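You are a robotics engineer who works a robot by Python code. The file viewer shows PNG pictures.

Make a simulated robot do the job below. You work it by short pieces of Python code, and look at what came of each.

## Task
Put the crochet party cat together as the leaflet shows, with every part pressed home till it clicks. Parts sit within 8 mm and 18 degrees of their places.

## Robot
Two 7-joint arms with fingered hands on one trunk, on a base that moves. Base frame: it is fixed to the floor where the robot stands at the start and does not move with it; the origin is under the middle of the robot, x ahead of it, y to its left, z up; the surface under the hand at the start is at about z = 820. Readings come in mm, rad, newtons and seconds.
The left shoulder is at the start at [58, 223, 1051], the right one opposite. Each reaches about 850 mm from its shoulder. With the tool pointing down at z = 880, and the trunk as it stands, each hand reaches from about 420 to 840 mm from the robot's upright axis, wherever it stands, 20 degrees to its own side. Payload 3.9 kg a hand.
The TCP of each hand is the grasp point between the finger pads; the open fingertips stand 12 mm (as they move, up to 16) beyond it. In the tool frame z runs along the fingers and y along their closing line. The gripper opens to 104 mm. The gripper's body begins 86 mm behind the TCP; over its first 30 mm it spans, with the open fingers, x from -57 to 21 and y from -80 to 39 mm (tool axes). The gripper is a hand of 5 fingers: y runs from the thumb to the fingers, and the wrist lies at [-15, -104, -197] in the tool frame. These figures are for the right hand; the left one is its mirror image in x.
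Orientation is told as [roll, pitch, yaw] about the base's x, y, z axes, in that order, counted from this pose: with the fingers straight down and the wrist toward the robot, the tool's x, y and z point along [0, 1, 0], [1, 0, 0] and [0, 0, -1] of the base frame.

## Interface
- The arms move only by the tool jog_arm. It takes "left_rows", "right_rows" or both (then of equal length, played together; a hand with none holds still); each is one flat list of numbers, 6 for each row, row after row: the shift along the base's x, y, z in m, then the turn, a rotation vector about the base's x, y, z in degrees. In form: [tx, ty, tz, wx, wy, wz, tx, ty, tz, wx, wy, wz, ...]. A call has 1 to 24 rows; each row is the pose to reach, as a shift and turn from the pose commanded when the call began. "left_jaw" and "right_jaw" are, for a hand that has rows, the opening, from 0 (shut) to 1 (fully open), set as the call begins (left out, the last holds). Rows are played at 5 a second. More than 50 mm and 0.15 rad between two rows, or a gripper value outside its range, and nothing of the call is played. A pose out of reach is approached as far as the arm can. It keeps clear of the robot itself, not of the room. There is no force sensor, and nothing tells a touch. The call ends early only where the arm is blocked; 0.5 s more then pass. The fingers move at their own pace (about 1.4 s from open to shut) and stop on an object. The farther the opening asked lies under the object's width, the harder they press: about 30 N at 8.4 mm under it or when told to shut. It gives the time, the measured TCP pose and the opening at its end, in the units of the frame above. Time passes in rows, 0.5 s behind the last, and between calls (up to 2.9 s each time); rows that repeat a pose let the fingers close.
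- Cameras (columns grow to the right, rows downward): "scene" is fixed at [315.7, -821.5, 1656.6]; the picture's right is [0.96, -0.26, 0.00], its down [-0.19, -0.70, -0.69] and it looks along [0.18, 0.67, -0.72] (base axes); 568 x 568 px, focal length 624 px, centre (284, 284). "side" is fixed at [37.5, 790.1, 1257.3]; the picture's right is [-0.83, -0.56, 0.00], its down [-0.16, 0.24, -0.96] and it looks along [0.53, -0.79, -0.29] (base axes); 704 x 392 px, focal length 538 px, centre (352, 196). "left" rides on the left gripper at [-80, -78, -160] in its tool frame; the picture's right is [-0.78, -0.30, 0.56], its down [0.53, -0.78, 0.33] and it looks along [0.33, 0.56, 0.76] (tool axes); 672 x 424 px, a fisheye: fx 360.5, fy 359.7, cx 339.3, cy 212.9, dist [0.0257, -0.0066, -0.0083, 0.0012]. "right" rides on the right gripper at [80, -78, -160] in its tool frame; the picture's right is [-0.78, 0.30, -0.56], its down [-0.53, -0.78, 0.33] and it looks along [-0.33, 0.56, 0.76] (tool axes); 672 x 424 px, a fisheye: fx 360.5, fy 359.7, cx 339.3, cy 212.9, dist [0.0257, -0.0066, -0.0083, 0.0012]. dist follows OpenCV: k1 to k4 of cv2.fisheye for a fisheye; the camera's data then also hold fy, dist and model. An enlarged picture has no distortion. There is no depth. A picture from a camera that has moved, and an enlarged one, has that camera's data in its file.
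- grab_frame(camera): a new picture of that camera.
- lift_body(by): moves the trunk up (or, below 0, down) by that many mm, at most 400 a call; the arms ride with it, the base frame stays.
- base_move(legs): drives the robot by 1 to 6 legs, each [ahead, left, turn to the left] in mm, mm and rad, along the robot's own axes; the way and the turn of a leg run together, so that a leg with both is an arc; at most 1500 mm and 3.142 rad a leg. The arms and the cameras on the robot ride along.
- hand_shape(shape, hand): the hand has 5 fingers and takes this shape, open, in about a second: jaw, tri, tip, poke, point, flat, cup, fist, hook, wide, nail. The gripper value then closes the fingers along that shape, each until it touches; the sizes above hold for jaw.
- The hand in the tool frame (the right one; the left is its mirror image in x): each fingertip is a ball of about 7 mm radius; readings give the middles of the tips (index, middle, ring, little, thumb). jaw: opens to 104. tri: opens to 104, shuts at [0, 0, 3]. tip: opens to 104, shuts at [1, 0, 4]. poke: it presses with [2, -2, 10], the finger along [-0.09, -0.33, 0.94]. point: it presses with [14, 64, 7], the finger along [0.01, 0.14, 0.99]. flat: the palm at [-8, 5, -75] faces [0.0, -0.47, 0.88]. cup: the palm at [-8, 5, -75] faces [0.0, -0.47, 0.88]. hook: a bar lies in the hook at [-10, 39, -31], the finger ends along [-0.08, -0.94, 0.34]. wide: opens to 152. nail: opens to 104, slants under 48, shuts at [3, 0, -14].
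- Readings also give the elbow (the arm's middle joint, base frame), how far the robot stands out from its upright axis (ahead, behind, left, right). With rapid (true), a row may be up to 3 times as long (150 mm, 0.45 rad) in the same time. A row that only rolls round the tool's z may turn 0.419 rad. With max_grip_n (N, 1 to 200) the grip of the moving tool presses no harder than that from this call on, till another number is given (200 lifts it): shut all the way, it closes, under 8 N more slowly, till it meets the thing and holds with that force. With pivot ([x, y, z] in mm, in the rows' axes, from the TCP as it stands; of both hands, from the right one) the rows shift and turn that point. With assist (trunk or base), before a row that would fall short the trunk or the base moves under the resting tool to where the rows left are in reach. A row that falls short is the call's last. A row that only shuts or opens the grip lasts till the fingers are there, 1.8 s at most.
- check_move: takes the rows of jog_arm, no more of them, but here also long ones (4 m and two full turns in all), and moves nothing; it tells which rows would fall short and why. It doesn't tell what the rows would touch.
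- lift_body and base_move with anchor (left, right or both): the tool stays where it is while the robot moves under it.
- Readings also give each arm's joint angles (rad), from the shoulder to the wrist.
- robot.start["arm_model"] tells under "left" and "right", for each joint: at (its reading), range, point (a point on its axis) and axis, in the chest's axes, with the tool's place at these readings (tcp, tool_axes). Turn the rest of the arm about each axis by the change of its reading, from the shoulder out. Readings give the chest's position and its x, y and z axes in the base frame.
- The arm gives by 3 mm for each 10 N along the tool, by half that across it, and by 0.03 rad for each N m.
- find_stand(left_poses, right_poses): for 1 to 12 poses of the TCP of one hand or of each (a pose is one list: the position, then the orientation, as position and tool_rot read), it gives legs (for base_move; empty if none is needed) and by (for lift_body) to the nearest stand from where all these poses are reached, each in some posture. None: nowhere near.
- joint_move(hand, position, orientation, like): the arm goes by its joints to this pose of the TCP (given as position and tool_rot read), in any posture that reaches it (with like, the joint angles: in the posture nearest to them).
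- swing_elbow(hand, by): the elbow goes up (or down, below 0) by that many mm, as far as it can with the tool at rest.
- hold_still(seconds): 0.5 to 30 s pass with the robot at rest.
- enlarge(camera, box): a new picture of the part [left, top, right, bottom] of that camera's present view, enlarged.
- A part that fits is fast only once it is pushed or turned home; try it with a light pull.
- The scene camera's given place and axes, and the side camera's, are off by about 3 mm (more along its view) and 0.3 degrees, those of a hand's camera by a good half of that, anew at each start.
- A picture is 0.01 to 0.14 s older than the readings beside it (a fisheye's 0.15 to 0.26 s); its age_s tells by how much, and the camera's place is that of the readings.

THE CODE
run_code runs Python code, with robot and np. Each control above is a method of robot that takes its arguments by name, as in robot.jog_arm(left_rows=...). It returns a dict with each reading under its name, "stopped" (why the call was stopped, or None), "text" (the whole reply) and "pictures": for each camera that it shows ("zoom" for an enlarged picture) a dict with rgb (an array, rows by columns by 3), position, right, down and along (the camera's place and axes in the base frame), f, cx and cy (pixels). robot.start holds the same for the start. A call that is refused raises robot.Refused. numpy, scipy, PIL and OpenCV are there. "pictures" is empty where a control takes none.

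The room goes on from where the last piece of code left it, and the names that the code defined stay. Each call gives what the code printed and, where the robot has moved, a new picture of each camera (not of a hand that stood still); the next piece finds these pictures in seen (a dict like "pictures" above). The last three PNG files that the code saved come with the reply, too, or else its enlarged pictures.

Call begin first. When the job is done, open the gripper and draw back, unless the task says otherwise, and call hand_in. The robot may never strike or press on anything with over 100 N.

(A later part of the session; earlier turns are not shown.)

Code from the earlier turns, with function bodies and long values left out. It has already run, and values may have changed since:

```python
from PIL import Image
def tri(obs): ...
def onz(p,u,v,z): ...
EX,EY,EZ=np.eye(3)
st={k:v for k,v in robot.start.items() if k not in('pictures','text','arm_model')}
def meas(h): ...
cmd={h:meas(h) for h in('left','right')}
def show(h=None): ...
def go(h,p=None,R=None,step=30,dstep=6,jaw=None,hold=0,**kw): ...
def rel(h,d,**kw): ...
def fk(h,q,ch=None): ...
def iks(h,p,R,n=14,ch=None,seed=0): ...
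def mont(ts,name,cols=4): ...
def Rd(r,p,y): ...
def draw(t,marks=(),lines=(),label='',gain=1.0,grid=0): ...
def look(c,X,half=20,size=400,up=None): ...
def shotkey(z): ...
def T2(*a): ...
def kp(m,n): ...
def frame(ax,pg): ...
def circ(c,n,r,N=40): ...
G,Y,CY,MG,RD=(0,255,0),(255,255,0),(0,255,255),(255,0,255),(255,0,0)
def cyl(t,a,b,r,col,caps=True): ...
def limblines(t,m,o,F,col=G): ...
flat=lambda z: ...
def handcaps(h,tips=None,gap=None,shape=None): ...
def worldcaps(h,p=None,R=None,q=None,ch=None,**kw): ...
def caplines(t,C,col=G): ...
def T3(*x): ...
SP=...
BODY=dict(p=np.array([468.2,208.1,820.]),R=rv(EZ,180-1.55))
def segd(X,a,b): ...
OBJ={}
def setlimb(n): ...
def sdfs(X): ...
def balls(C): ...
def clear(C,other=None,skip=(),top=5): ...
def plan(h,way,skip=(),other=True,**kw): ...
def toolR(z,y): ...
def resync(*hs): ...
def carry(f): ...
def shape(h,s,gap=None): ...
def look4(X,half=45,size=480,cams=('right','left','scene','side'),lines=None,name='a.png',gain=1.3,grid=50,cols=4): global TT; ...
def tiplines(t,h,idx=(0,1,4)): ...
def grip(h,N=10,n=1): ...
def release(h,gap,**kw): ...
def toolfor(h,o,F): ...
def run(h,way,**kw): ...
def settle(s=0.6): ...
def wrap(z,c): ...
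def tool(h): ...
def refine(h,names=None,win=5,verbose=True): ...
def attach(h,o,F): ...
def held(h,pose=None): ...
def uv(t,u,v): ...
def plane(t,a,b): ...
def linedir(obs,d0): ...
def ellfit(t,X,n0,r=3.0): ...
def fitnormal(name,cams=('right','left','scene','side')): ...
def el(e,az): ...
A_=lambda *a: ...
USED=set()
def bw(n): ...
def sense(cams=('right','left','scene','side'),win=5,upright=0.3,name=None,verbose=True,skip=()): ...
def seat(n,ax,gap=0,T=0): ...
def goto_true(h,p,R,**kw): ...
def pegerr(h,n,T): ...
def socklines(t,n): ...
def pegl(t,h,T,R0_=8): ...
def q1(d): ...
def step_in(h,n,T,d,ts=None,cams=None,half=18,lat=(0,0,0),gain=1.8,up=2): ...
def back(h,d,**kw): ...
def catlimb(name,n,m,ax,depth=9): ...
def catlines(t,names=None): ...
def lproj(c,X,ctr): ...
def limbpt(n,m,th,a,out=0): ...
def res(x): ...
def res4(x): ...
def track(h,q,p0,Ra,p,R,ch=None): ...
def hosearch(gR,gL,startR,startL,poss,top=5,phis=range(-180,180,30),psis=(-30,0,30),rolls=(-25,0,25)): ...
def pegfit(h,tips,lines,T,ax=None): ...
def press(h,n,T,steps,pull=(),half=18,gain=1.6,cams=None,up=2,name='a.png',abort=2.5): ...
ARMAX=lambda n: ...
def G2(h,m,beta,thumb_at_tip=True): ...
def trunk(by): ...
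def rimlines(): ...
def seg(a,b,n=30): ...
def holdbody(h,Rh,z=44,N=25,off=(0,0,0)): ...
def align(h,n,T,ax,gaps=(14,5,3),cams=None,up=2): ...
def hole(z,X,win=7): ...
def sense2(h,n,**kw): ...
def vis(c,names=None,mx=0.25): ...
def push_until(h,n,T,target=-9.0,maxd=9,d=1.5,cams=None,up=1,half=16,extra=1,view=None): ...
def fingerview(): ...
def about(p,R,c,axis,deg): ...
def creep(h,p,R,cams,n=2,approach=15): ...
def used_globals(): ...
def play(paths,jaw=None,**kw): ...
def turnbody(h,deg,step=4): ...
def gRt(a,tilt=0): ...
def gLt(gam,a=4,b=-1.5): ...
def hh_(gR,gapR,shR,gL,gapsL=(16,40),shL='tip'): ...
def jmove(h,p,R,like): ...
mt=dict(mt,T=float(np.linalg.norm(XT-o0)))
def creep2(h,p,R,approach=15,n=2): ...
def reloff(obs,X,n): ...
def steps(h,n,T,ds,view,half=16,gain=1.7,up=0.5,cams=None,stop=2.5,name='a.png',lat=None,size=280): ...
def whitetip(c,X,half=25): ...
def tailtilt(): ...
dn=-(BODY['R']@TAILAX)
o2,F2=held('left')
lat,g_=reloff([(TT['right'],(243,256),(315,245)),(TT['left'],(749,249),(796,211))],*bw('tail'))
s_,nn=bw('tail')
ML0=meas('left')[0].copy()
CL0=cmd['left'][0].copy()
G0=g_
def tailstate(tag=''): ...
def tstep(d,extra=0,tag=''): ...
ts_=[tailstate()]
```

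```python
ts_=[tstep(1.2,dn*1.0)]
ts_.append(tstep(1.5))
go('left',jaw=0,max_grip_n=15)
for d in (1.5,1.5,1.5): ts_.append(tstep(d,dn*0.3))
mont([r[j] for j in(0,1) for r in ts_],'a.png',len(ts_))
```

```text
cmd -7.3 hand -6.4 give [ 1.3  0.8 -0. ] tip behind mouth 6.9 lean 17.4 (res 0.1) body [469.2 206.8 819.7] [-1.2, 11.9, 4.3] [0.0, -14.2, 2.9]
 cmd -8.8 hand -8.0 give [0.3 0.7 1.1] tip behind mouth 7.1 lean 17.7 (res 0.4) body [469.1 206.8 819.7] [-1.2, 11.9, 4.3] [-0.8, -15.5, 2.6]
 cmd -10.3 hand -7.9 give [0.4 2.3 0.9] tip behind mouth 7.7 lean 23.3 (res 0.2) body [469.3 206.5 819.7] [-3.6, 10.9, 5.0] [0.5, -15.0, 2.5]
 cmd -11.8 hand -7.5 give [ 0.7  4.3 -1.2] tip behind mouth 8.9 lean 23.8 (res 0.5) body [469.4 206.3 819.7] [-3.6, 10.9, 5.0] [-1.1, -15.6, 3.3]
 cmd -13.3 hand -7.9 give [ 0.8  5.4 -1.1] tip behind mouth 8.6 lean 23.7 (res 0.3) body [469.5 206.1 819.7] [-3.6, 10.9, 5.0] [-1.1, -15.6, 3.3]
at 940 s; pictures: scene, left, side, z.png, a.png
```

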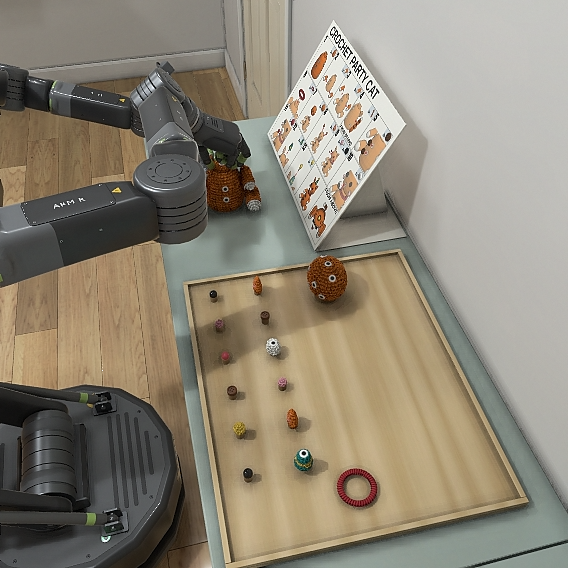

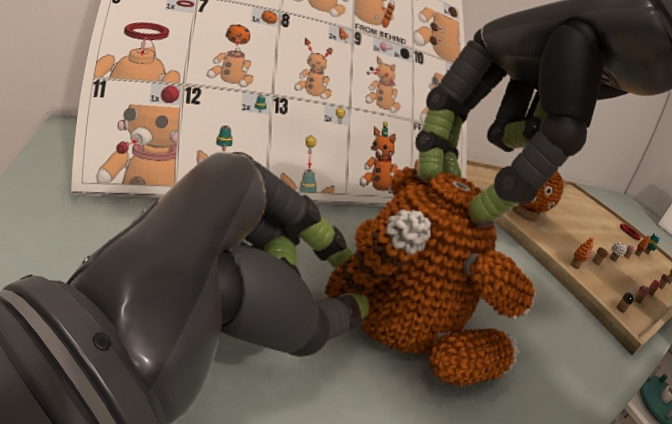

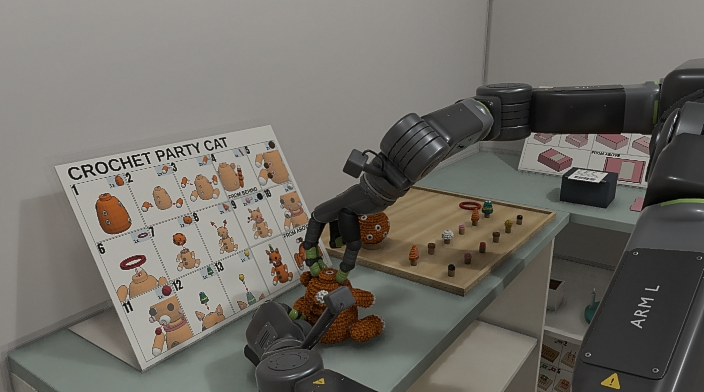

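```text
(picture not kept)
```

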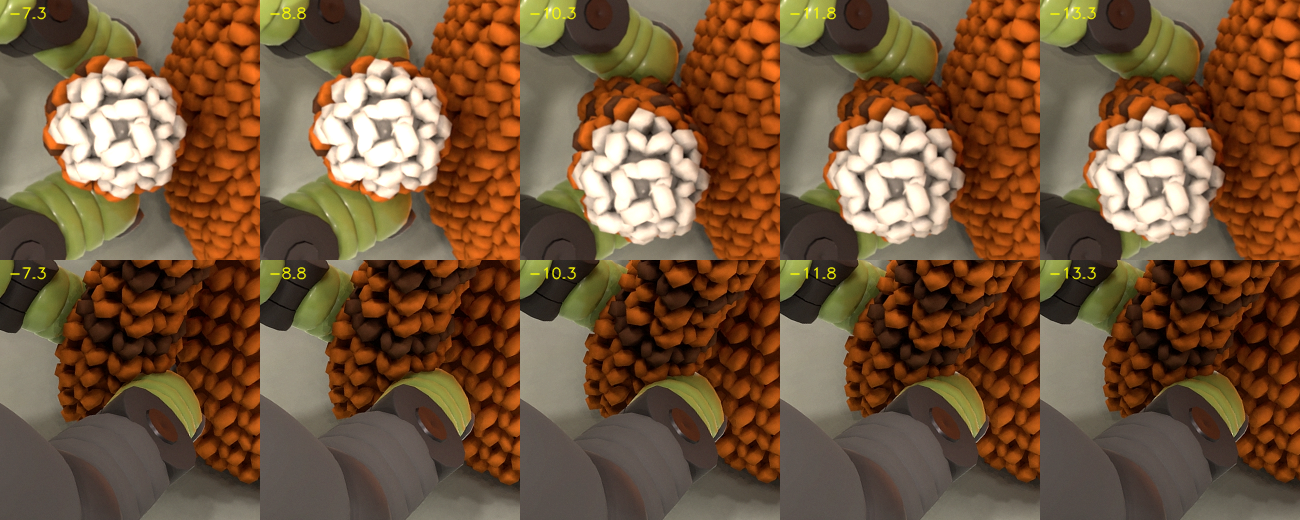

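```python
def twist(deg):
    p_,R_=cmd['left'];c_=s_+(p_-tool('left')[0]);go('left',*about(p_,R_,c_,nn,deg));settle(0.5);sense(upright=0.5,verbose=False,skip=('tail',),win=4);return tailstate('tw %+.0f'%deg)
ts_=[twist(2),twist(2),twist(2)]
mont([r[j] for j in(0,1) for r in ts_],'a.png',len(ts_))
```

```text
tw +2 cmd -13.3 hand -9.1 give [ 0.3  4.2 -0.3] tip behind mouth 8.9 lean 23.5 (res 0.0) body [469.6 205.8 819.6] [-3.6, 10.9, 5.0] [-1.1, -15.6, 3.3]
tw +2 cmd -13.3 hand -9.5 give [ 0.7  3.8 -0.4] tip behind mouth 9.4 lean 24.0 (res 0.5) body [469.8 205.4 819.6] [-5.0, 10.5, 4.1] [-1.1, -15.6, 3.3]
tw +2 cmd -13.3 hand -9.6 give [ 0.2  3.7 -0.4] tip behind mouth 8.5 lean 23.8 (res 0.3) body [469.9 205.1 819.9] [-5.0, 10.5, 4.1] [-1.1, -15.6, 3.3]
at 943 s; pictures: scene, left, side, z.png, a.png
```

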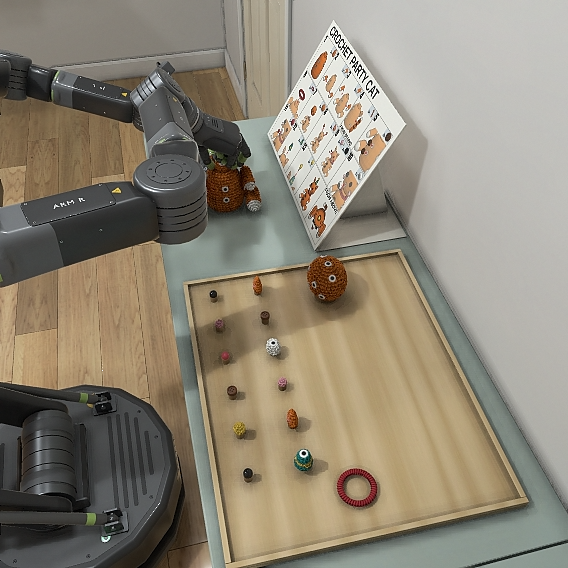

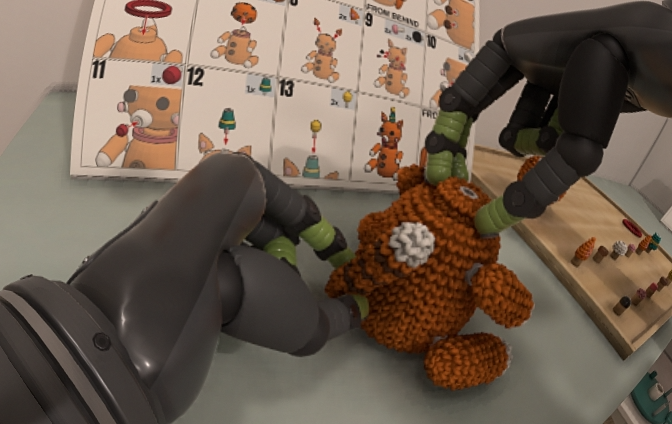

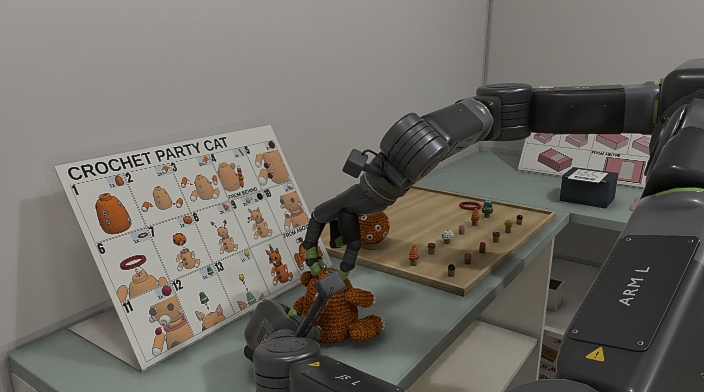

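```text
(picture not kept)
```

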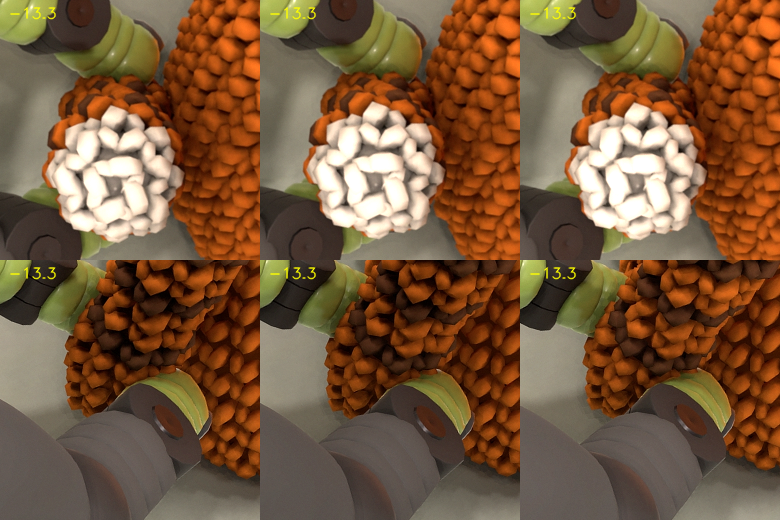

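```python
ts_=[tstep(d) for d in(-2,-2,-2,-1.5,-1.5)]
mont([r[j] for j in(0,1) for r in ts_],'a.png',len(ts_))
```

```text
cmd -11.3 hand -9.2 give [-0.   2.1 -0.5] tip behind mouth 9.9 lean 24.2 (res 0.2) body [469.9 205.2 819.9] [-5.0, 10.5, 4.1] [-1.1, -15.6, 3.3]
 cmd -9.3 hand -7.6 give [ 0.4  1.7 -0.3] tip behind mouth 11.1 lean 24.5 (res 0.6) body [469.9 205.4 819.9] [-5.0, 10.5, 4.1] [-0.4, -15.9, 2.6]
 cmd -7.3 hand -6.4 give [-1.3  1.  -0.2] tip behind mouth 11.0 lean 24.6 (res 0.8) body [469.9 206.  820. ] [-5.0, 10.5, 4.1] [-1.1, -16.0, 4.0]
 cmd -5.8 hand -6.0 give [ 0.6 -0.2  0.5] tip behind mouth 9.4 lean 24.4 (res 0.5) body [470.1 206.2 820.1] [-5.0, 10.5, 4.1] [-1.1, -16.0, 4.0]
 cmd -4.3 hand -5.2 give [-0.1 -0.9  1.9] tip behind mouth 10.4 lean 24.4 (res 0.6) body [469.9 206.9 820.3] [-5.0, 10.5, 4.1] [-1.1, -16.0, 4.0]
at 949 s; pictures: scene, left, side, z.png, a.png
```

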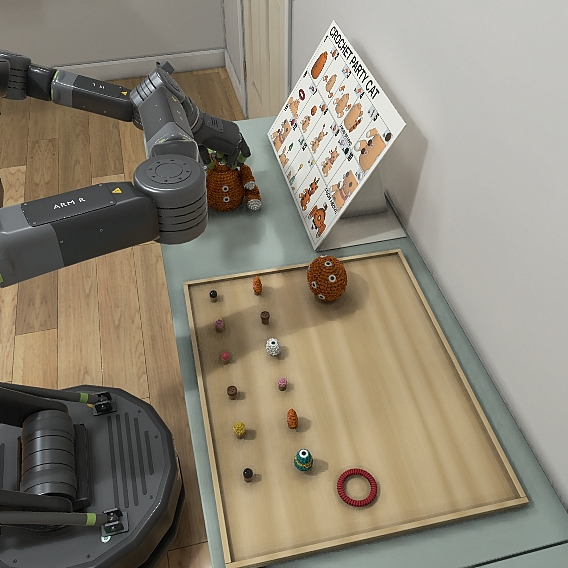

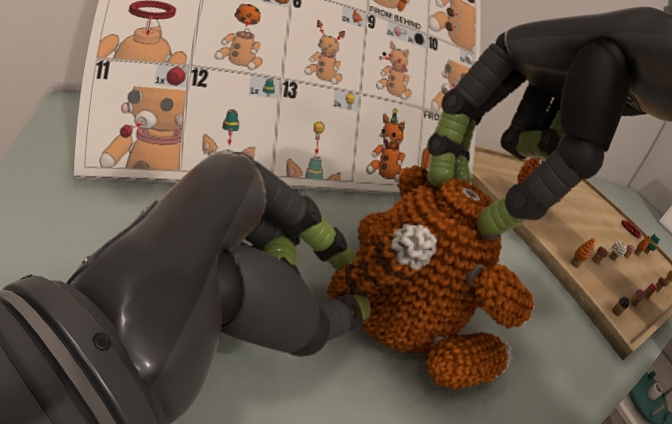

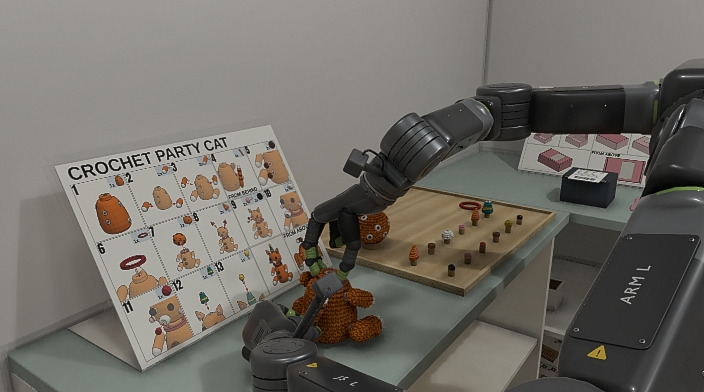

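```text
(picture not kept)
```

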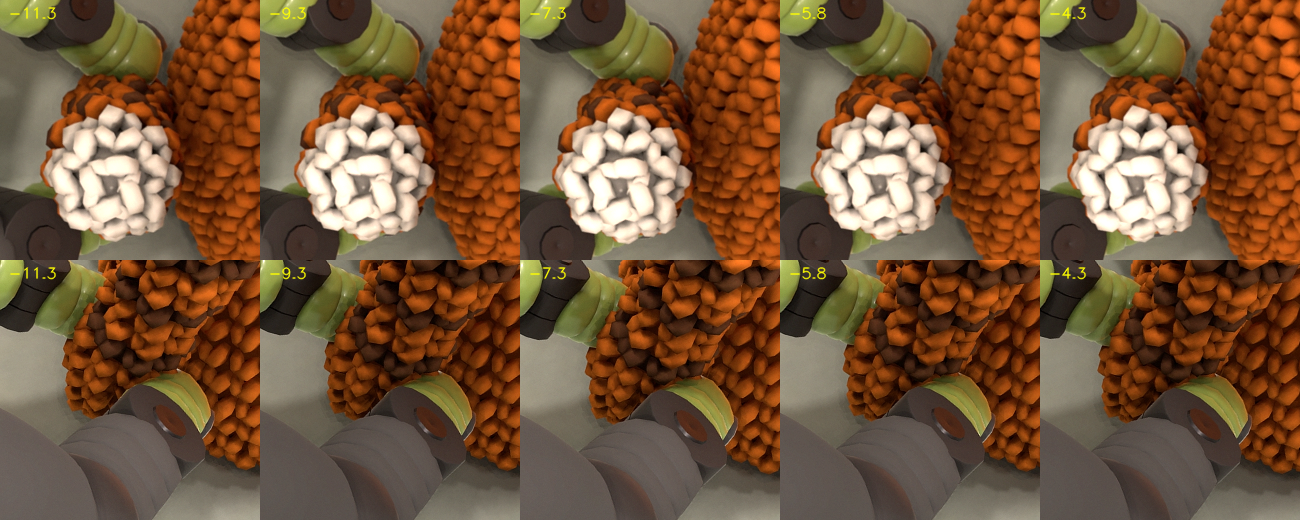

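```python
ts_=[tstep(-1.3),tstep(-1.3),tstep(4.5)]
release('left',24);settle();sense(upright=0.5,verbose=False,skip=('tail',),win=4);ts_.append(tailstate('open'))
mont([r[j] for j in(0,1) for r in ts_],'a.png',len(ts_))
```

```text
cmd -3.0 hand -5.4 give [ 0.8 -2.4  1.5] tip behind mouth 11.0 lean 24.2 (res 0.3) body [469.8 207.8 820.4] [-5.0, 10.5, 4.1] [-1.1, -16.0, 4.0]
 cmd -1.7 hand -5.4 give [ 0.7 -3.7  1.4] tip behind mouth 10.7 lean 24.2 (res 0.3) body [469.9 207.8 820.4] [-5.0, 10.5, 4.1] [-1.1, -16.0, 4.0]
 cmd -6.2 hand -5.2 give [-0.4  1.   1.6] tip behind mouth 10.0 lean 24.1 (res 0.6) body [470.  207.6 820.4] [-5.0, 10.5, 4.1] [-1.1, -16.0, 4.0]
open cmd -6.2 hand -6.9 give [ 1.6 -0.8  1.8] tip behind mouth 9.9 lean 23.3 (res 0.1) body [469.5 208.5 819.7] [0.2, 18.8, 3.8] [0.5, -19.5, 2.6]
at 955 s; pictures: scene, left, side, z.png, a.png
```

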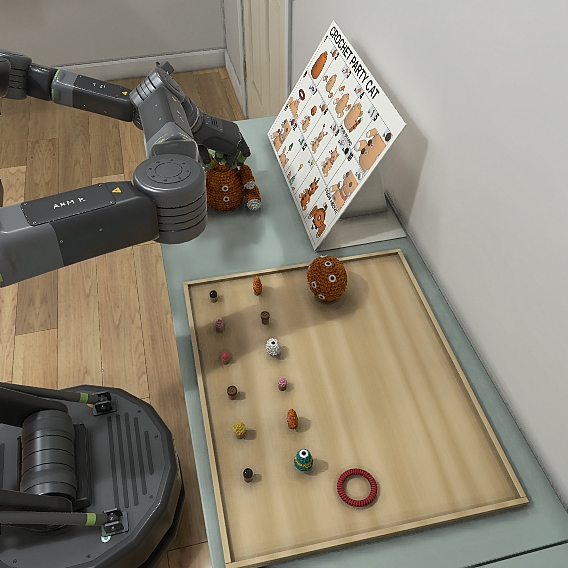

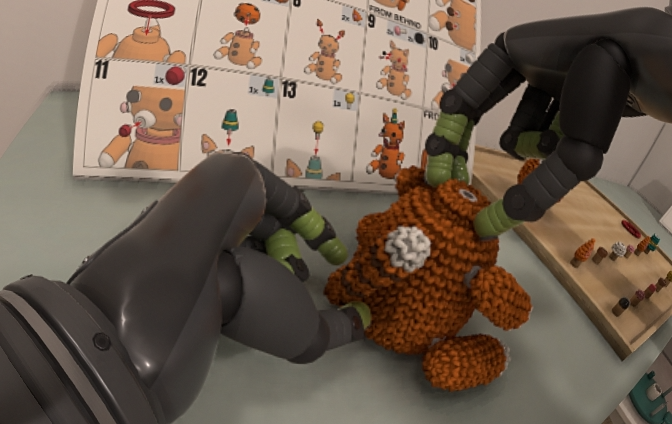

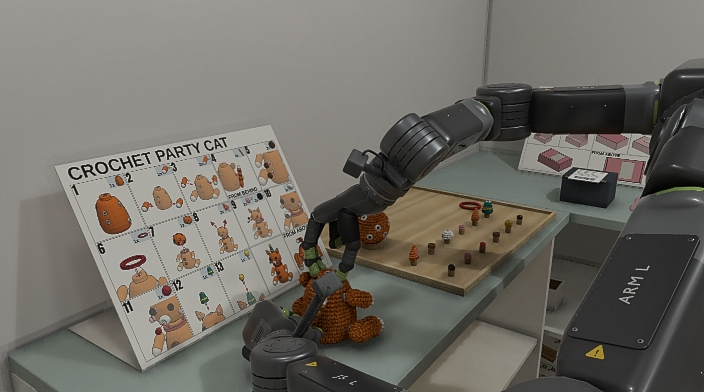

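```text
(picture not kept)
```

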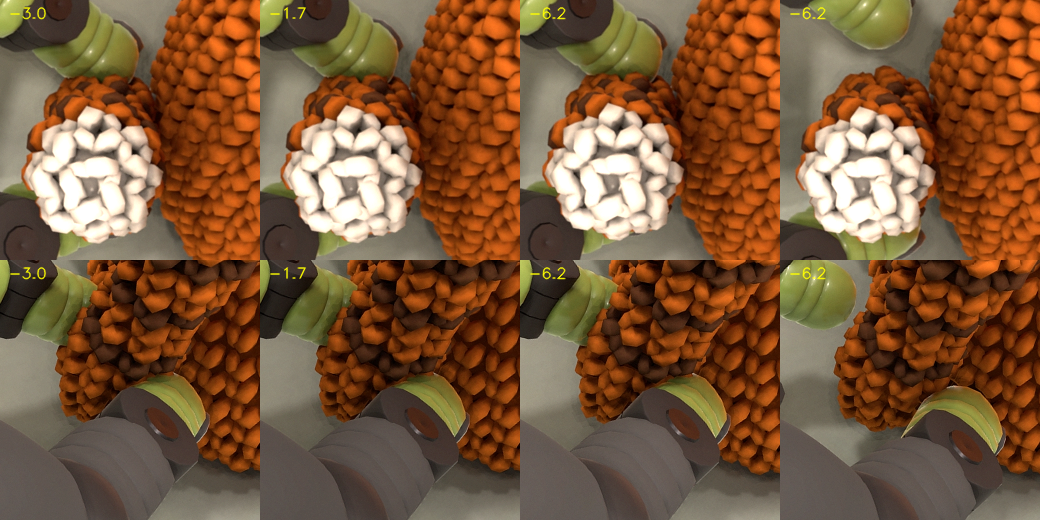

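```python
USED.add('tail');catlimb('tail','tail',mt,A_(0,-np.sin(np.radians(23.5)),np.cos(np.radians(23.5))),depth=8.5)
release('left',36);settle();rel('left',nn*25+[0,0,6],step=6);rel('left',nn*50+[0,0,40],step=15)
rel('right',[0,0,6.5],step=2);settle();release('right',52);settle();back('right',20,step=8);rel('right',[0,-30,60],step=15);settle();sense(win=6)
look4(BODY['p']+[0,10,55],half=85,size=480,lines=lambda t:catlines(t,['tail']))
```

```text
seen right:neck left:neck scene:neck scene:btnU scene:btnD side:neck +4 static
body [470.75 207.39 820.06] rpy [ -0.02  -0.02 -93.17] moved [ 1.27 -1.14  0.36  0.07 -0.07 -0.59] {'right': [1.66, -1.62, -0.49], 'left': [1.81, 0.98, -3.15]}
at 967 s; pictures: scene, right, left, side, z.png, a.png
```

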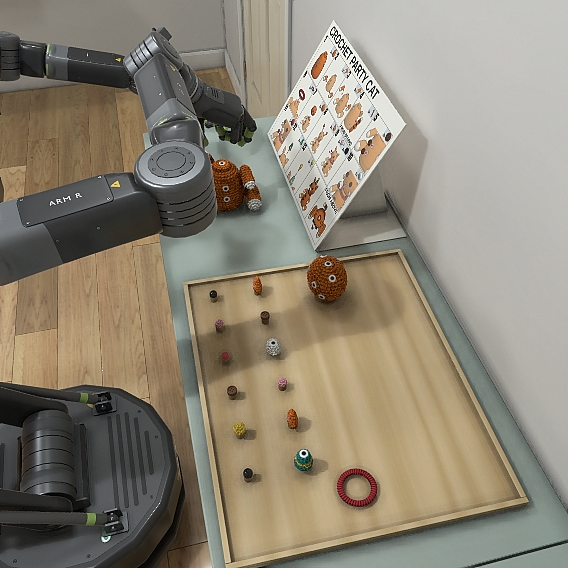

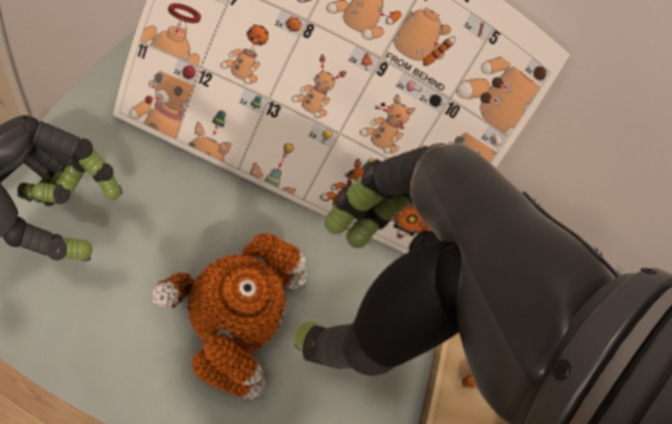

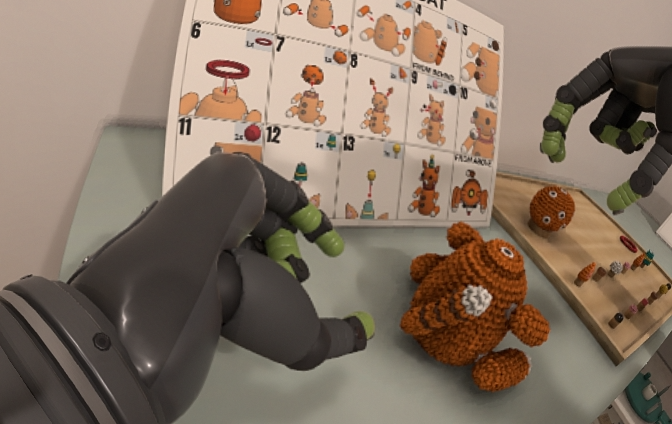

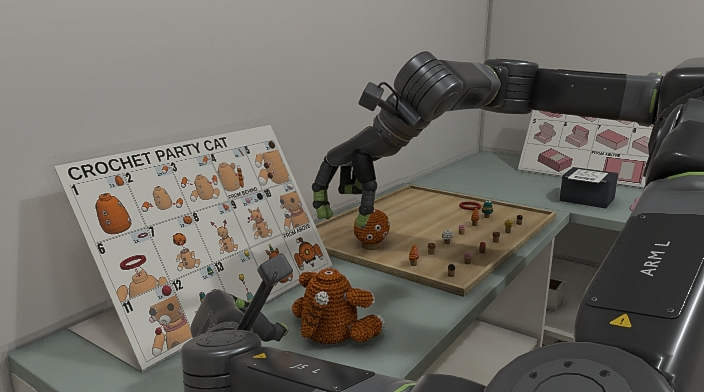

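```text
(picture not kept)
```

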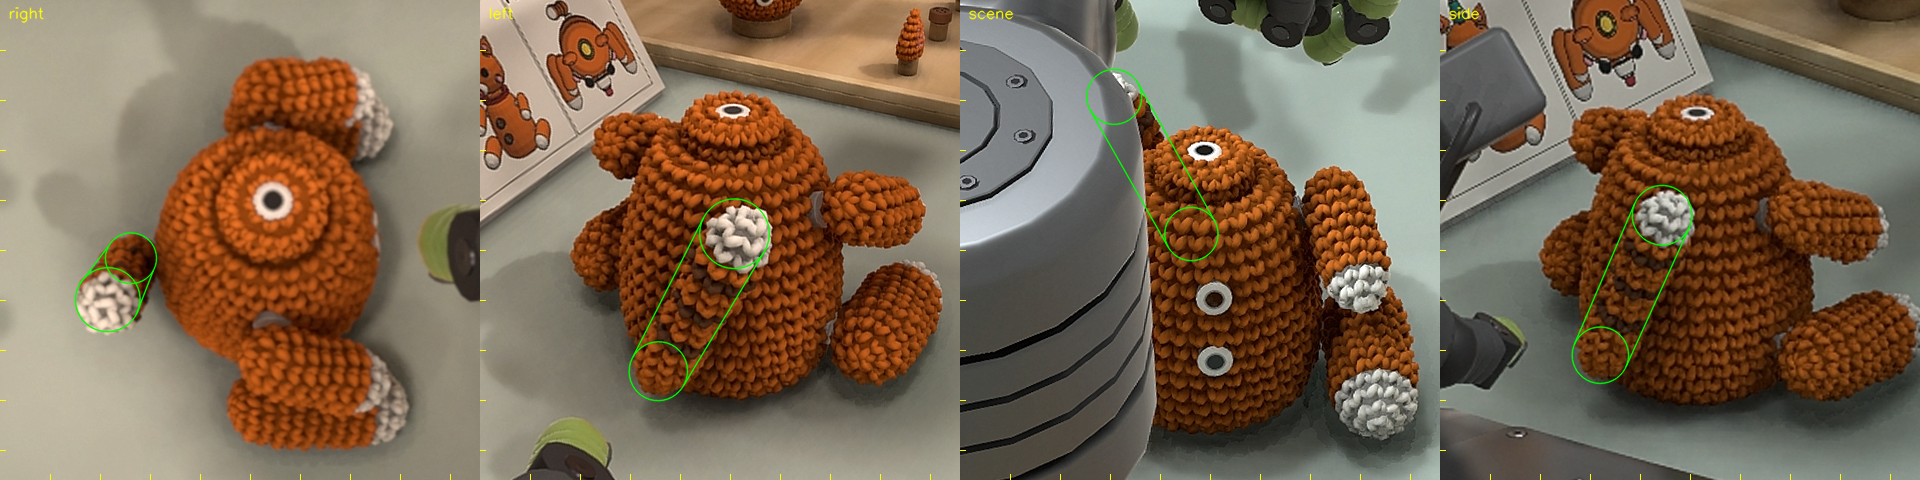

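```python
print(SP,{k:OBJ[k] for k in('btn1','ear1','muz')})
for nme in('btn1','btn2'):
  for psi in(0,20,40,60,80):
    R=Rd(-30,0,psi);p=np.array(SP[nme])+[0,0,-3]-3.5*R[:,2];qs=iks('right',p,R,n=8)
    q,ok,mg=track('right',np.array(st['right_joint angles']),*cmd['right'],p,R)
    print(nme,psi,ok,'%.2f'%mg,q,fk('right',q)[2][3].round(0),clear(worldcaps('right',p,R,q,gap=30,shape='tip'),skip=(nme,),top=3))
```

```text
{'btn1': array([ 470.74, -143.16,  848.85]), 'btn2': array([ 383.9 , -279.07,  848.69]), 'eye1': array([394.18, -69.05, 845.17]), 'chk1': array([ 390.84, -139.04,  845.06]), 'nose': array([ 387.29, -208.63,  845.74]), 'chk2': array([ 463.52, -282.71,  845.59]), 'ear1': array([473.61, -72.56, 870.05]), 'ear2': array([ 458.99, -350.86,  870.1 ]), 'muz': array([ 467.2 , -213.36,  856.56]), 'hat': array([ 456.69, -423.08,  869.7 ]), 'pom': array([ 380.37, -348.4 ,  849.  ]), 'eye2': array([ 376.83, -418.81,  845.3 ]), 'ring': array([ 520.75, -472.84,  830.  ])} {'btn1': [(array([ 470.74, -143.16,  826.  ]), array([ 470.74, -143.16,  841.85]), 8)], 'ear1': [(array([473.61, -72.56, 826.  ]), array([473.61, -72.56, 858.05]), 13)], 'muz': [(array([ 467.2 , -213.36,  826.  ]), array([ 467.2 , -213.36,  843.56]), 14)]}
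btn1 0 True 0.35 [ 1.63  0.42 -1.98  1.91  0.76 -1.65  1.45] [ 333. -334. 1144.] [(12.3, 'tray', 't4'), (18.3, 'table', 't4'), (29.1, 'head', 'f0')]
btn1 20 True 0.46 [ 1.66  0.55 -2.03  2.05  0.58 -1.43  1.24] [ 316. -372. 1150.] [(12.3, 'tray', 't4'), (18.3, 'table', 't4'), (21.1, 'ear1', 'f0')]
btn1 40 True 0.38 [ 1.66  0.7  -2.05  2.13  0.45 -1.15  0.97] [ 288. -416. 1151.] [(10.2, 'ear1', 'f0'), (12.3, 'tray', 't4'), (18.3, 'table', 't4')]
btn1 60 True 0.38 [ 1.67  0.85 -2.07  2.13  0.45 -0.78  0.63] [ 256. -452. 1152.] [(5.7, 'ear1', 'f0'), (12.3, 'tray', 't4'), (18.3, 'table', 't4')]
btn1 80 True 0.37 [ 1.78  0.9  -2.2   2.05  0.71 -0.38  0.15] [ 241. -464. 1174.] [(11.5, 'ear1', 'f0'), (12.3, 'tray', 't4'), (18.3, 'table', 't4')]
btn2 0 True 0.17 [ 1.65  0.92 -2.11  2.34  0.51 -1.64  1.42] [ 239. -468. 1145.] [(12.1, 'tray', 't4'), (12.5, 'rim', 't4'), (18.1, 'table', 't4')]
btn2 20 True 0.10 [ 1.66  1.11 -2.16  2.42  0.31 -1.35  1.12] [ 188. -503. 1146.] [(12.1, 'tray', 't4'), (14.0, 'rim', 't4'), (18.1, 'table', 't4')]
btn2 40 True 0.09 [ 1.67  1.31 -2.17  2.42  0.25 -0.96  0.75] [ 126. -530. 1145.] [(12.1, 'tray', 't4'), (17.2, 'rim', 't4'), (18.1, 'table', 't4')]
btn2 60 True 0.12 [ 1.73  1.46 -2.19  2.34  0.5  -0.56  0.21] [  79. -542. 1146.] [(12.1, 'tray', 't4'), (18.1, 'table', 't4'), (19.2, 'nose', 'f0')]
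btn2 80 True 0.09 [ 2.04  1.49 -2.47  2.21  1.39 -0.35 -0.88] [  68. -543. 1154.] [(12.1, 'tray', 't4'), (18.1, 'table', 't4'), (19.9, 'nose', 'f0')]
at 967 s; pictures: none, as the robot has not moved
```

```python
rel('right',[0,-40,30]);shape('right','tip',32)
Rp=Rd(-30,0,10);pp=SP['btn1']+[0,0,-3]-3.5*Rp[:,2]
way=[([470,-20,1020],Rd(-10,0,5)),(pp+[0,0,90],Rp),(pp+[0,0,32],Rp)];plan('right',way);run('right',way,step=25);settle();refine('right');show('right')
look4(SP['btn1']+[0,0,-9],half=18,size=480,gain=1.4)
```

```text
right [ 470.  -20. 1020.] ik True mg 0.36 [(124.6, 'body', 't0'), (138.1, 'cat_armL', 't0'), (140.2, 'cat_armR', 't4'), (146.5, 'ear1', 't0')]
right [ 470.44 -141.43  938.88] ik True mg 0.35 [(68.0, 'head', 'f0'), (79.9, 'btn1', 't0'), (82.9, 'ear1', 't0'), (91.9, 'chk1', 't4')]
right [ 470.44 -141.43  880.88] ik True mg 0.37 [(26.0, 'btn1', 't0'), (42.4, 'head', 'f0'), (43.0, 'tray', 't0'), (47.7, 'ear1', 'f0')]
every row is in reach
refine right ['heyeL', 'hearR', 'heyeR', 'hchkR', 'hmuz'] dx [ 0.21  0.22 -0.04 -0.02  0.03 -0.06] res [0.17 0.07 0.   0.07 0.28]
right p [ 469.4 -141.8  881.1] err [-1.04 -0.37  0.22] rerr [-0.1   0.1   0.03] gap 33.9 q [ 1.68  0.5  -1.93  2.03  0.72 -1.61  1.3 ]
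at 975 s; pictures: scene, right, side, a.png
```

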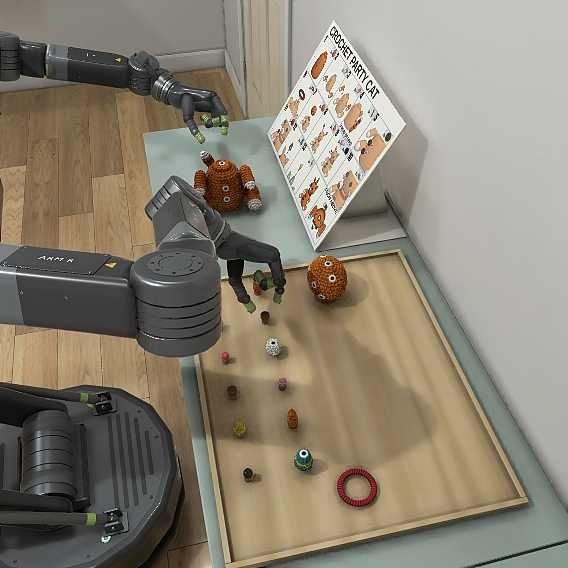

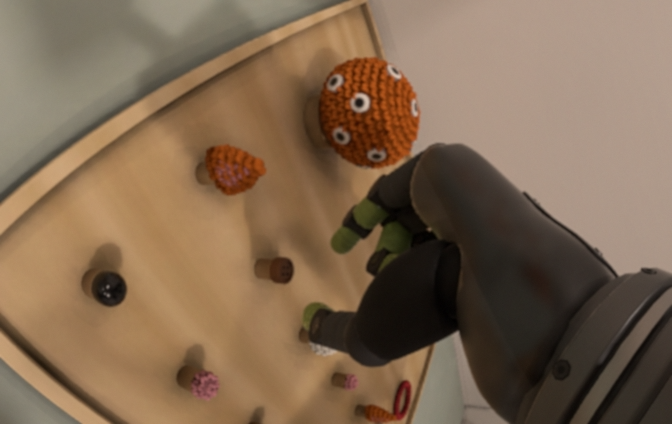

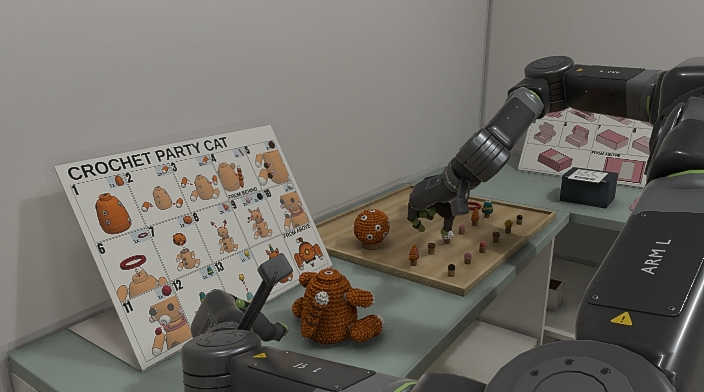

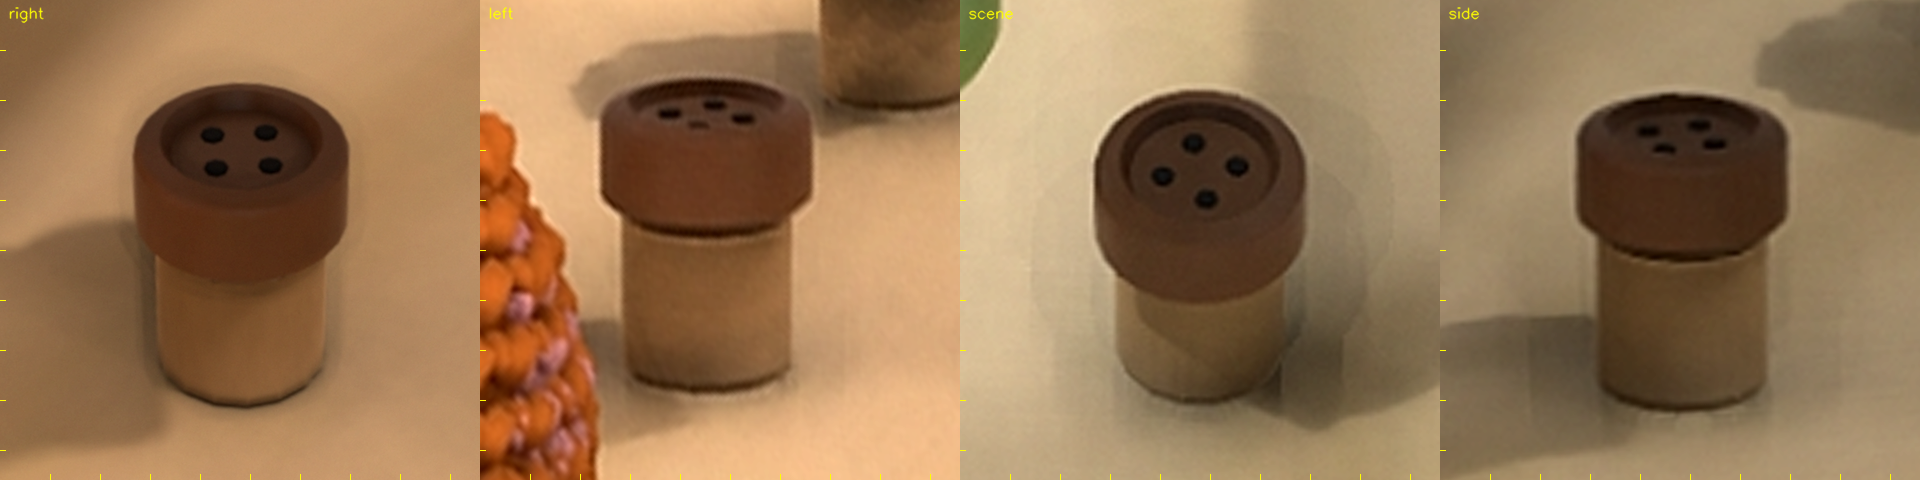

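```python
H=np.array([onz(TT['right'],u,v,848.9) for u,v in[(212,135),(266,133),(270,166),(216,167)]]);c_=H.mean(0);print(c_,[np.degrees(np.arctan2(*(h_-c_)[1::-1])).round(1) for h_ in H])
print(T2((TT['right'],241,150),(TT['scene'],1200,171),(TT['side'],1682,137)))
L_=Image.open('leaf_full.png');a_=L_.crop((1890,170,2350,670)).resize((920,1000),Image.LANCZOS);b_=L_.crop((1500,1200,1850,1670)).resize((745,1000),Image.LANCZOS)
im=Image.new('RGB',(1665,1000));im.paste(a_,(0,0));im.paste(b_,(920,0));Image.fromarray(np.clip((np.array(im)/255.)**0.7*255,0,255).astype(np.uint8)).save('a.png')
```

```text
[ 470.26 -142.66  848.9 ] [np.float64(-2.5), np.float64(-93.8), np.float64(176.2), np.float64(85.7)]
[ 470.74 -143.42  848.12]
at 975 s; pictures: a.png
```

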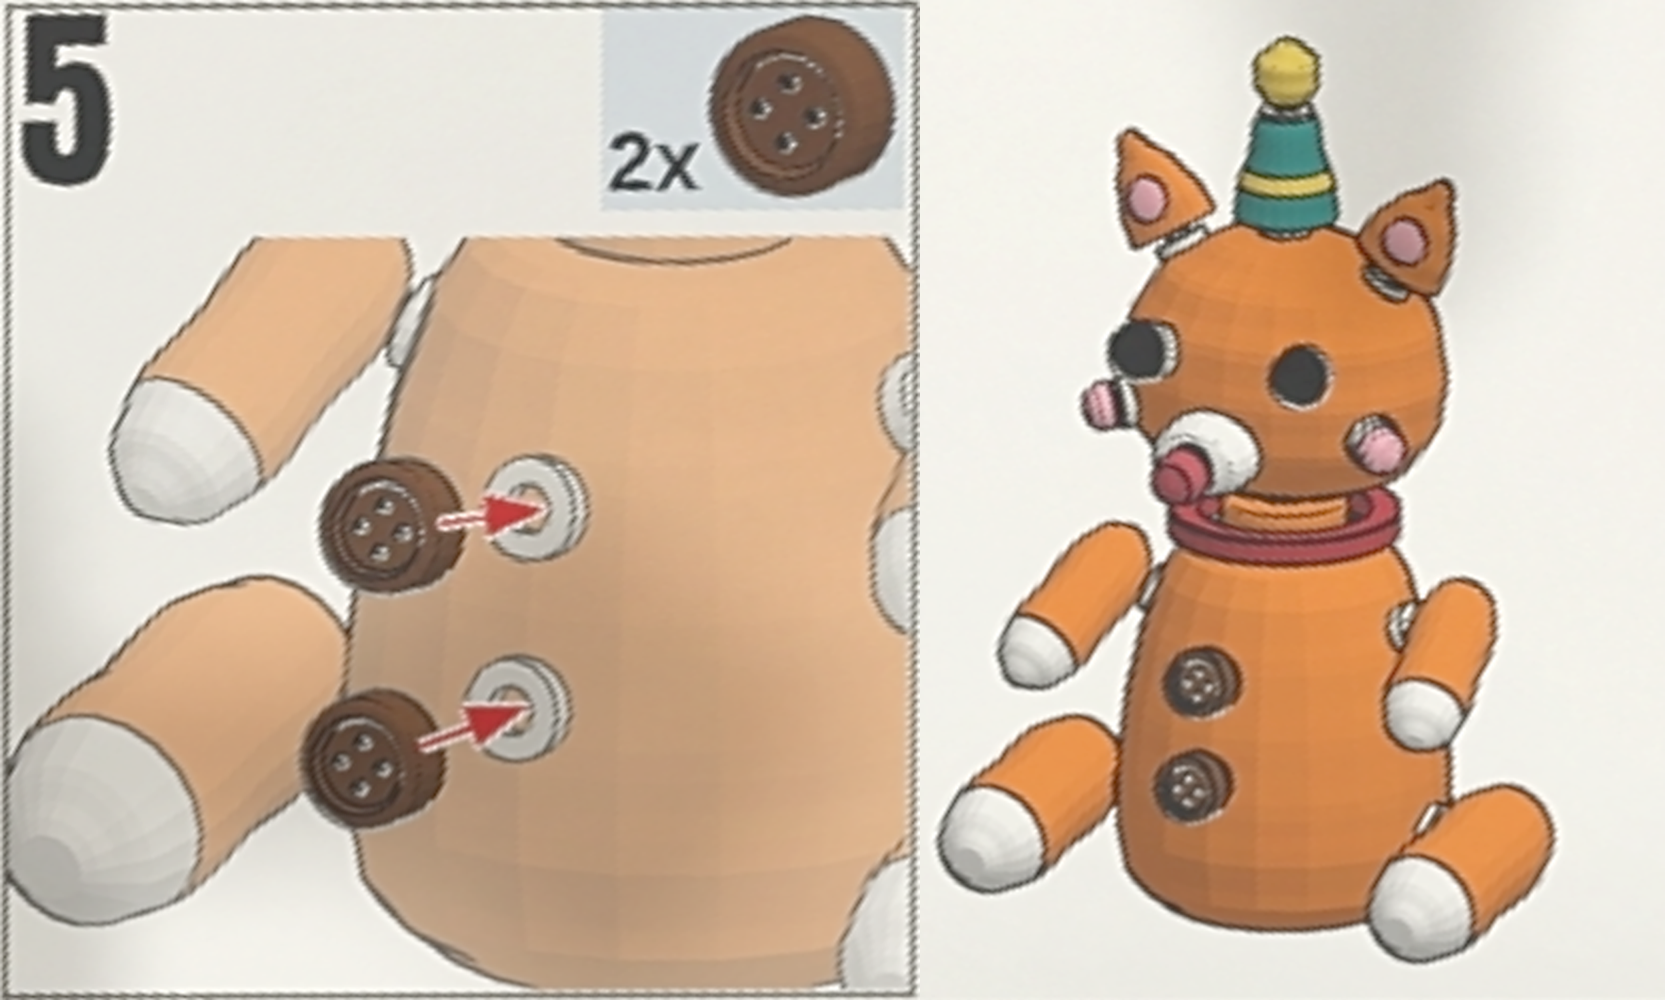

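```python
def rodl(t,o,F,prof,col=G):
    """outline of a body of revolution about the peg axis; prof: (distance along peg, radius)"""
    return [(circ(o+F[:,1]*d,F[:,1],r),col) for d,r in prof]
PB=[(-8.2,8),(-2.2,8)]
ob=A_(470.7,-143.3,840.5);Fb=frame(el(0,-3.6),-EZ)
Rp=Rd(-30,0,-1);pp=A_(470.7,-143.3,846.4)-3.7*Rp[:,2]+1.2*Rp[:,1]
goto_true('right',pp+[0,0,16],Rp,step=8,dstep=3);settle();refine('right',verbose=False)
def servo(h,p,R,n=3,tol=0.5,step=4,ref=None):
    ref=ref or (lambda:refine(h,verbose=False))
    goto_true(h,p,R,step=step);settle();ref()
    for i in range(n):
        e_=p-tool(h)[0]
        if np.linalg.norm(e_)<tol: break
        rel(h,e_*0.65);settle();ref()
    print('final err',tool(h)[0]-p)
servo('right',pp,Rp)
look4(ob+[0,0,5],half=32,size=480,gain=1.4,lines=lambda t:rodl(t,ob,Fb,PB)+tiplines(t,'right',(0,4)))
```

```text
final err [-0.55  0.43 -0.09]
at 981 s; pictures: scene, right, side, a.png
```

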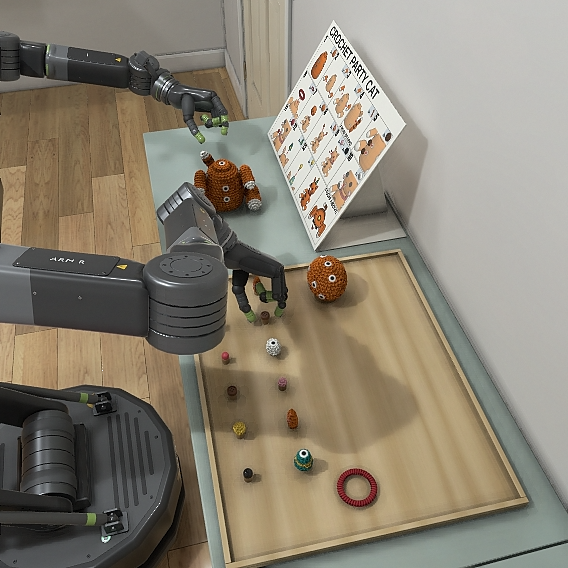

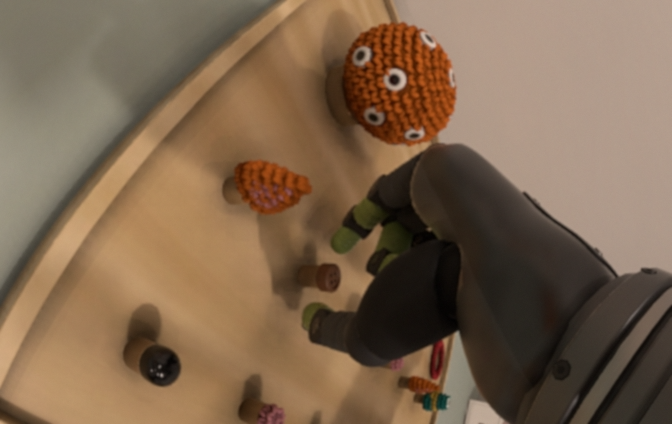

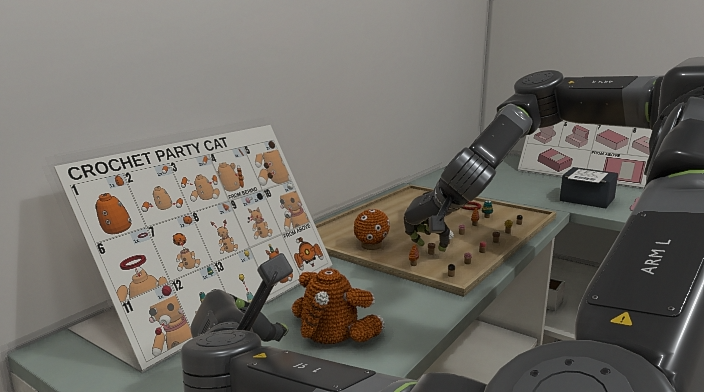

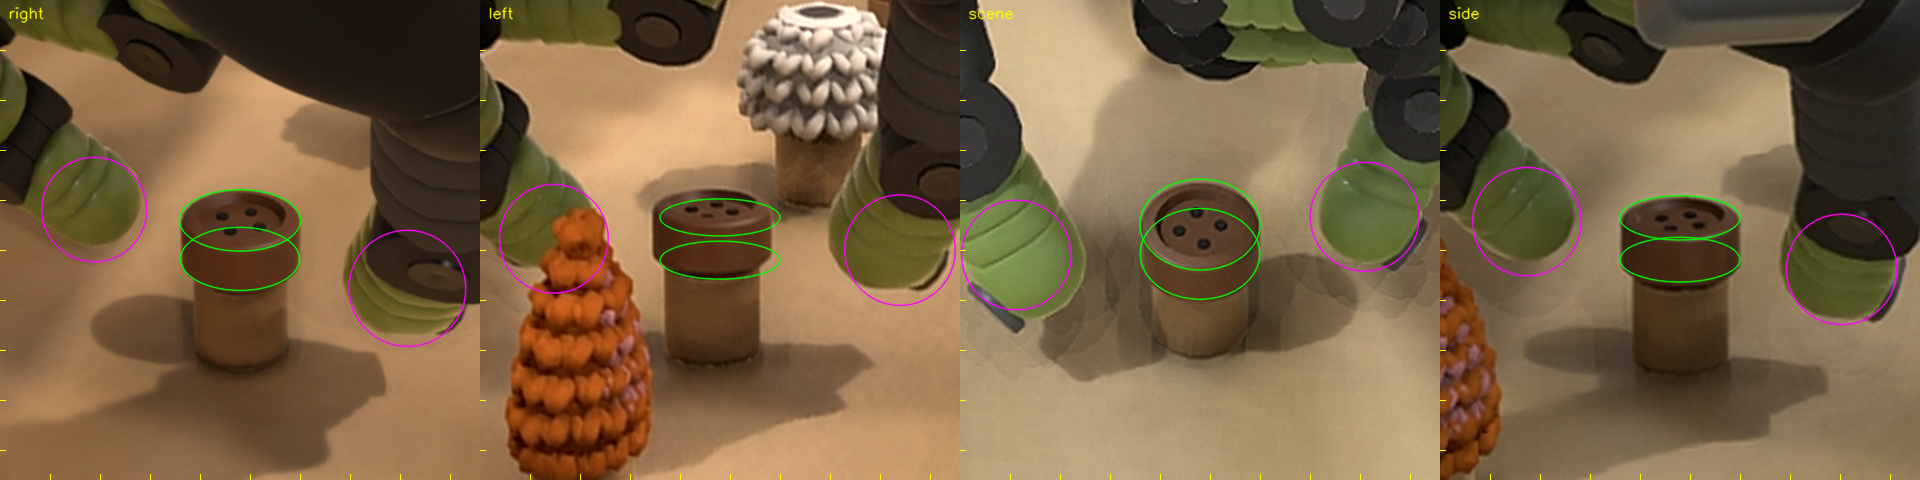

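```python
rel('right',[0.3,-0.2,-0.7]);grip('right',4);grip('right',10);settle();refine('right',verbose=False)
look4(ob+[0,0,5],half=26,size=400,gain=1.4,lines=lambda t:rodl(t,ob,Fb,PB)+tiplines(t,'right',(0,4)),name='b.png')
attach('right',ob,Fb)
rel('right',[0,0,6],step=2);rel('right',[0,0,14],step=5);settle();refine('right',verbose=False);print(st['right_finger_gap'],st['right_fingertips'])
o2,F2=held('right')
look4(o2,half=22,size=480,gain=1.4,lines=lambda t:rodl(t,o2,F2,PB)+pegl(t,'right',9,9))
```

```text
right gap 12.8 [[1.2, 13.6, 4.5], [-9.2, -3.3, -55.1], [-24.6, -5.6, -62.3], [-35.9, -5.7, -68.0], [-0.2, -13.2, 2.6]]
right gap 10.9 [[1.4, 12.9, 3.9], [-8.0, -2.3, -57.6], [-25.7, -4.5, -64.8], [-37.6, -4.5, -69.6], [0.1, -11.7, 3.0]]
10.6 [[1.4, 12.9, 3.9], [-8.0, -2.3, -57.6], [-25.7, -4.5, -64.8], [-37.6, -4.5, -69.6], [0.1, -11.7, 3.0]]
at 988 s; pictures: scene, right, side, b.png, a.png
```

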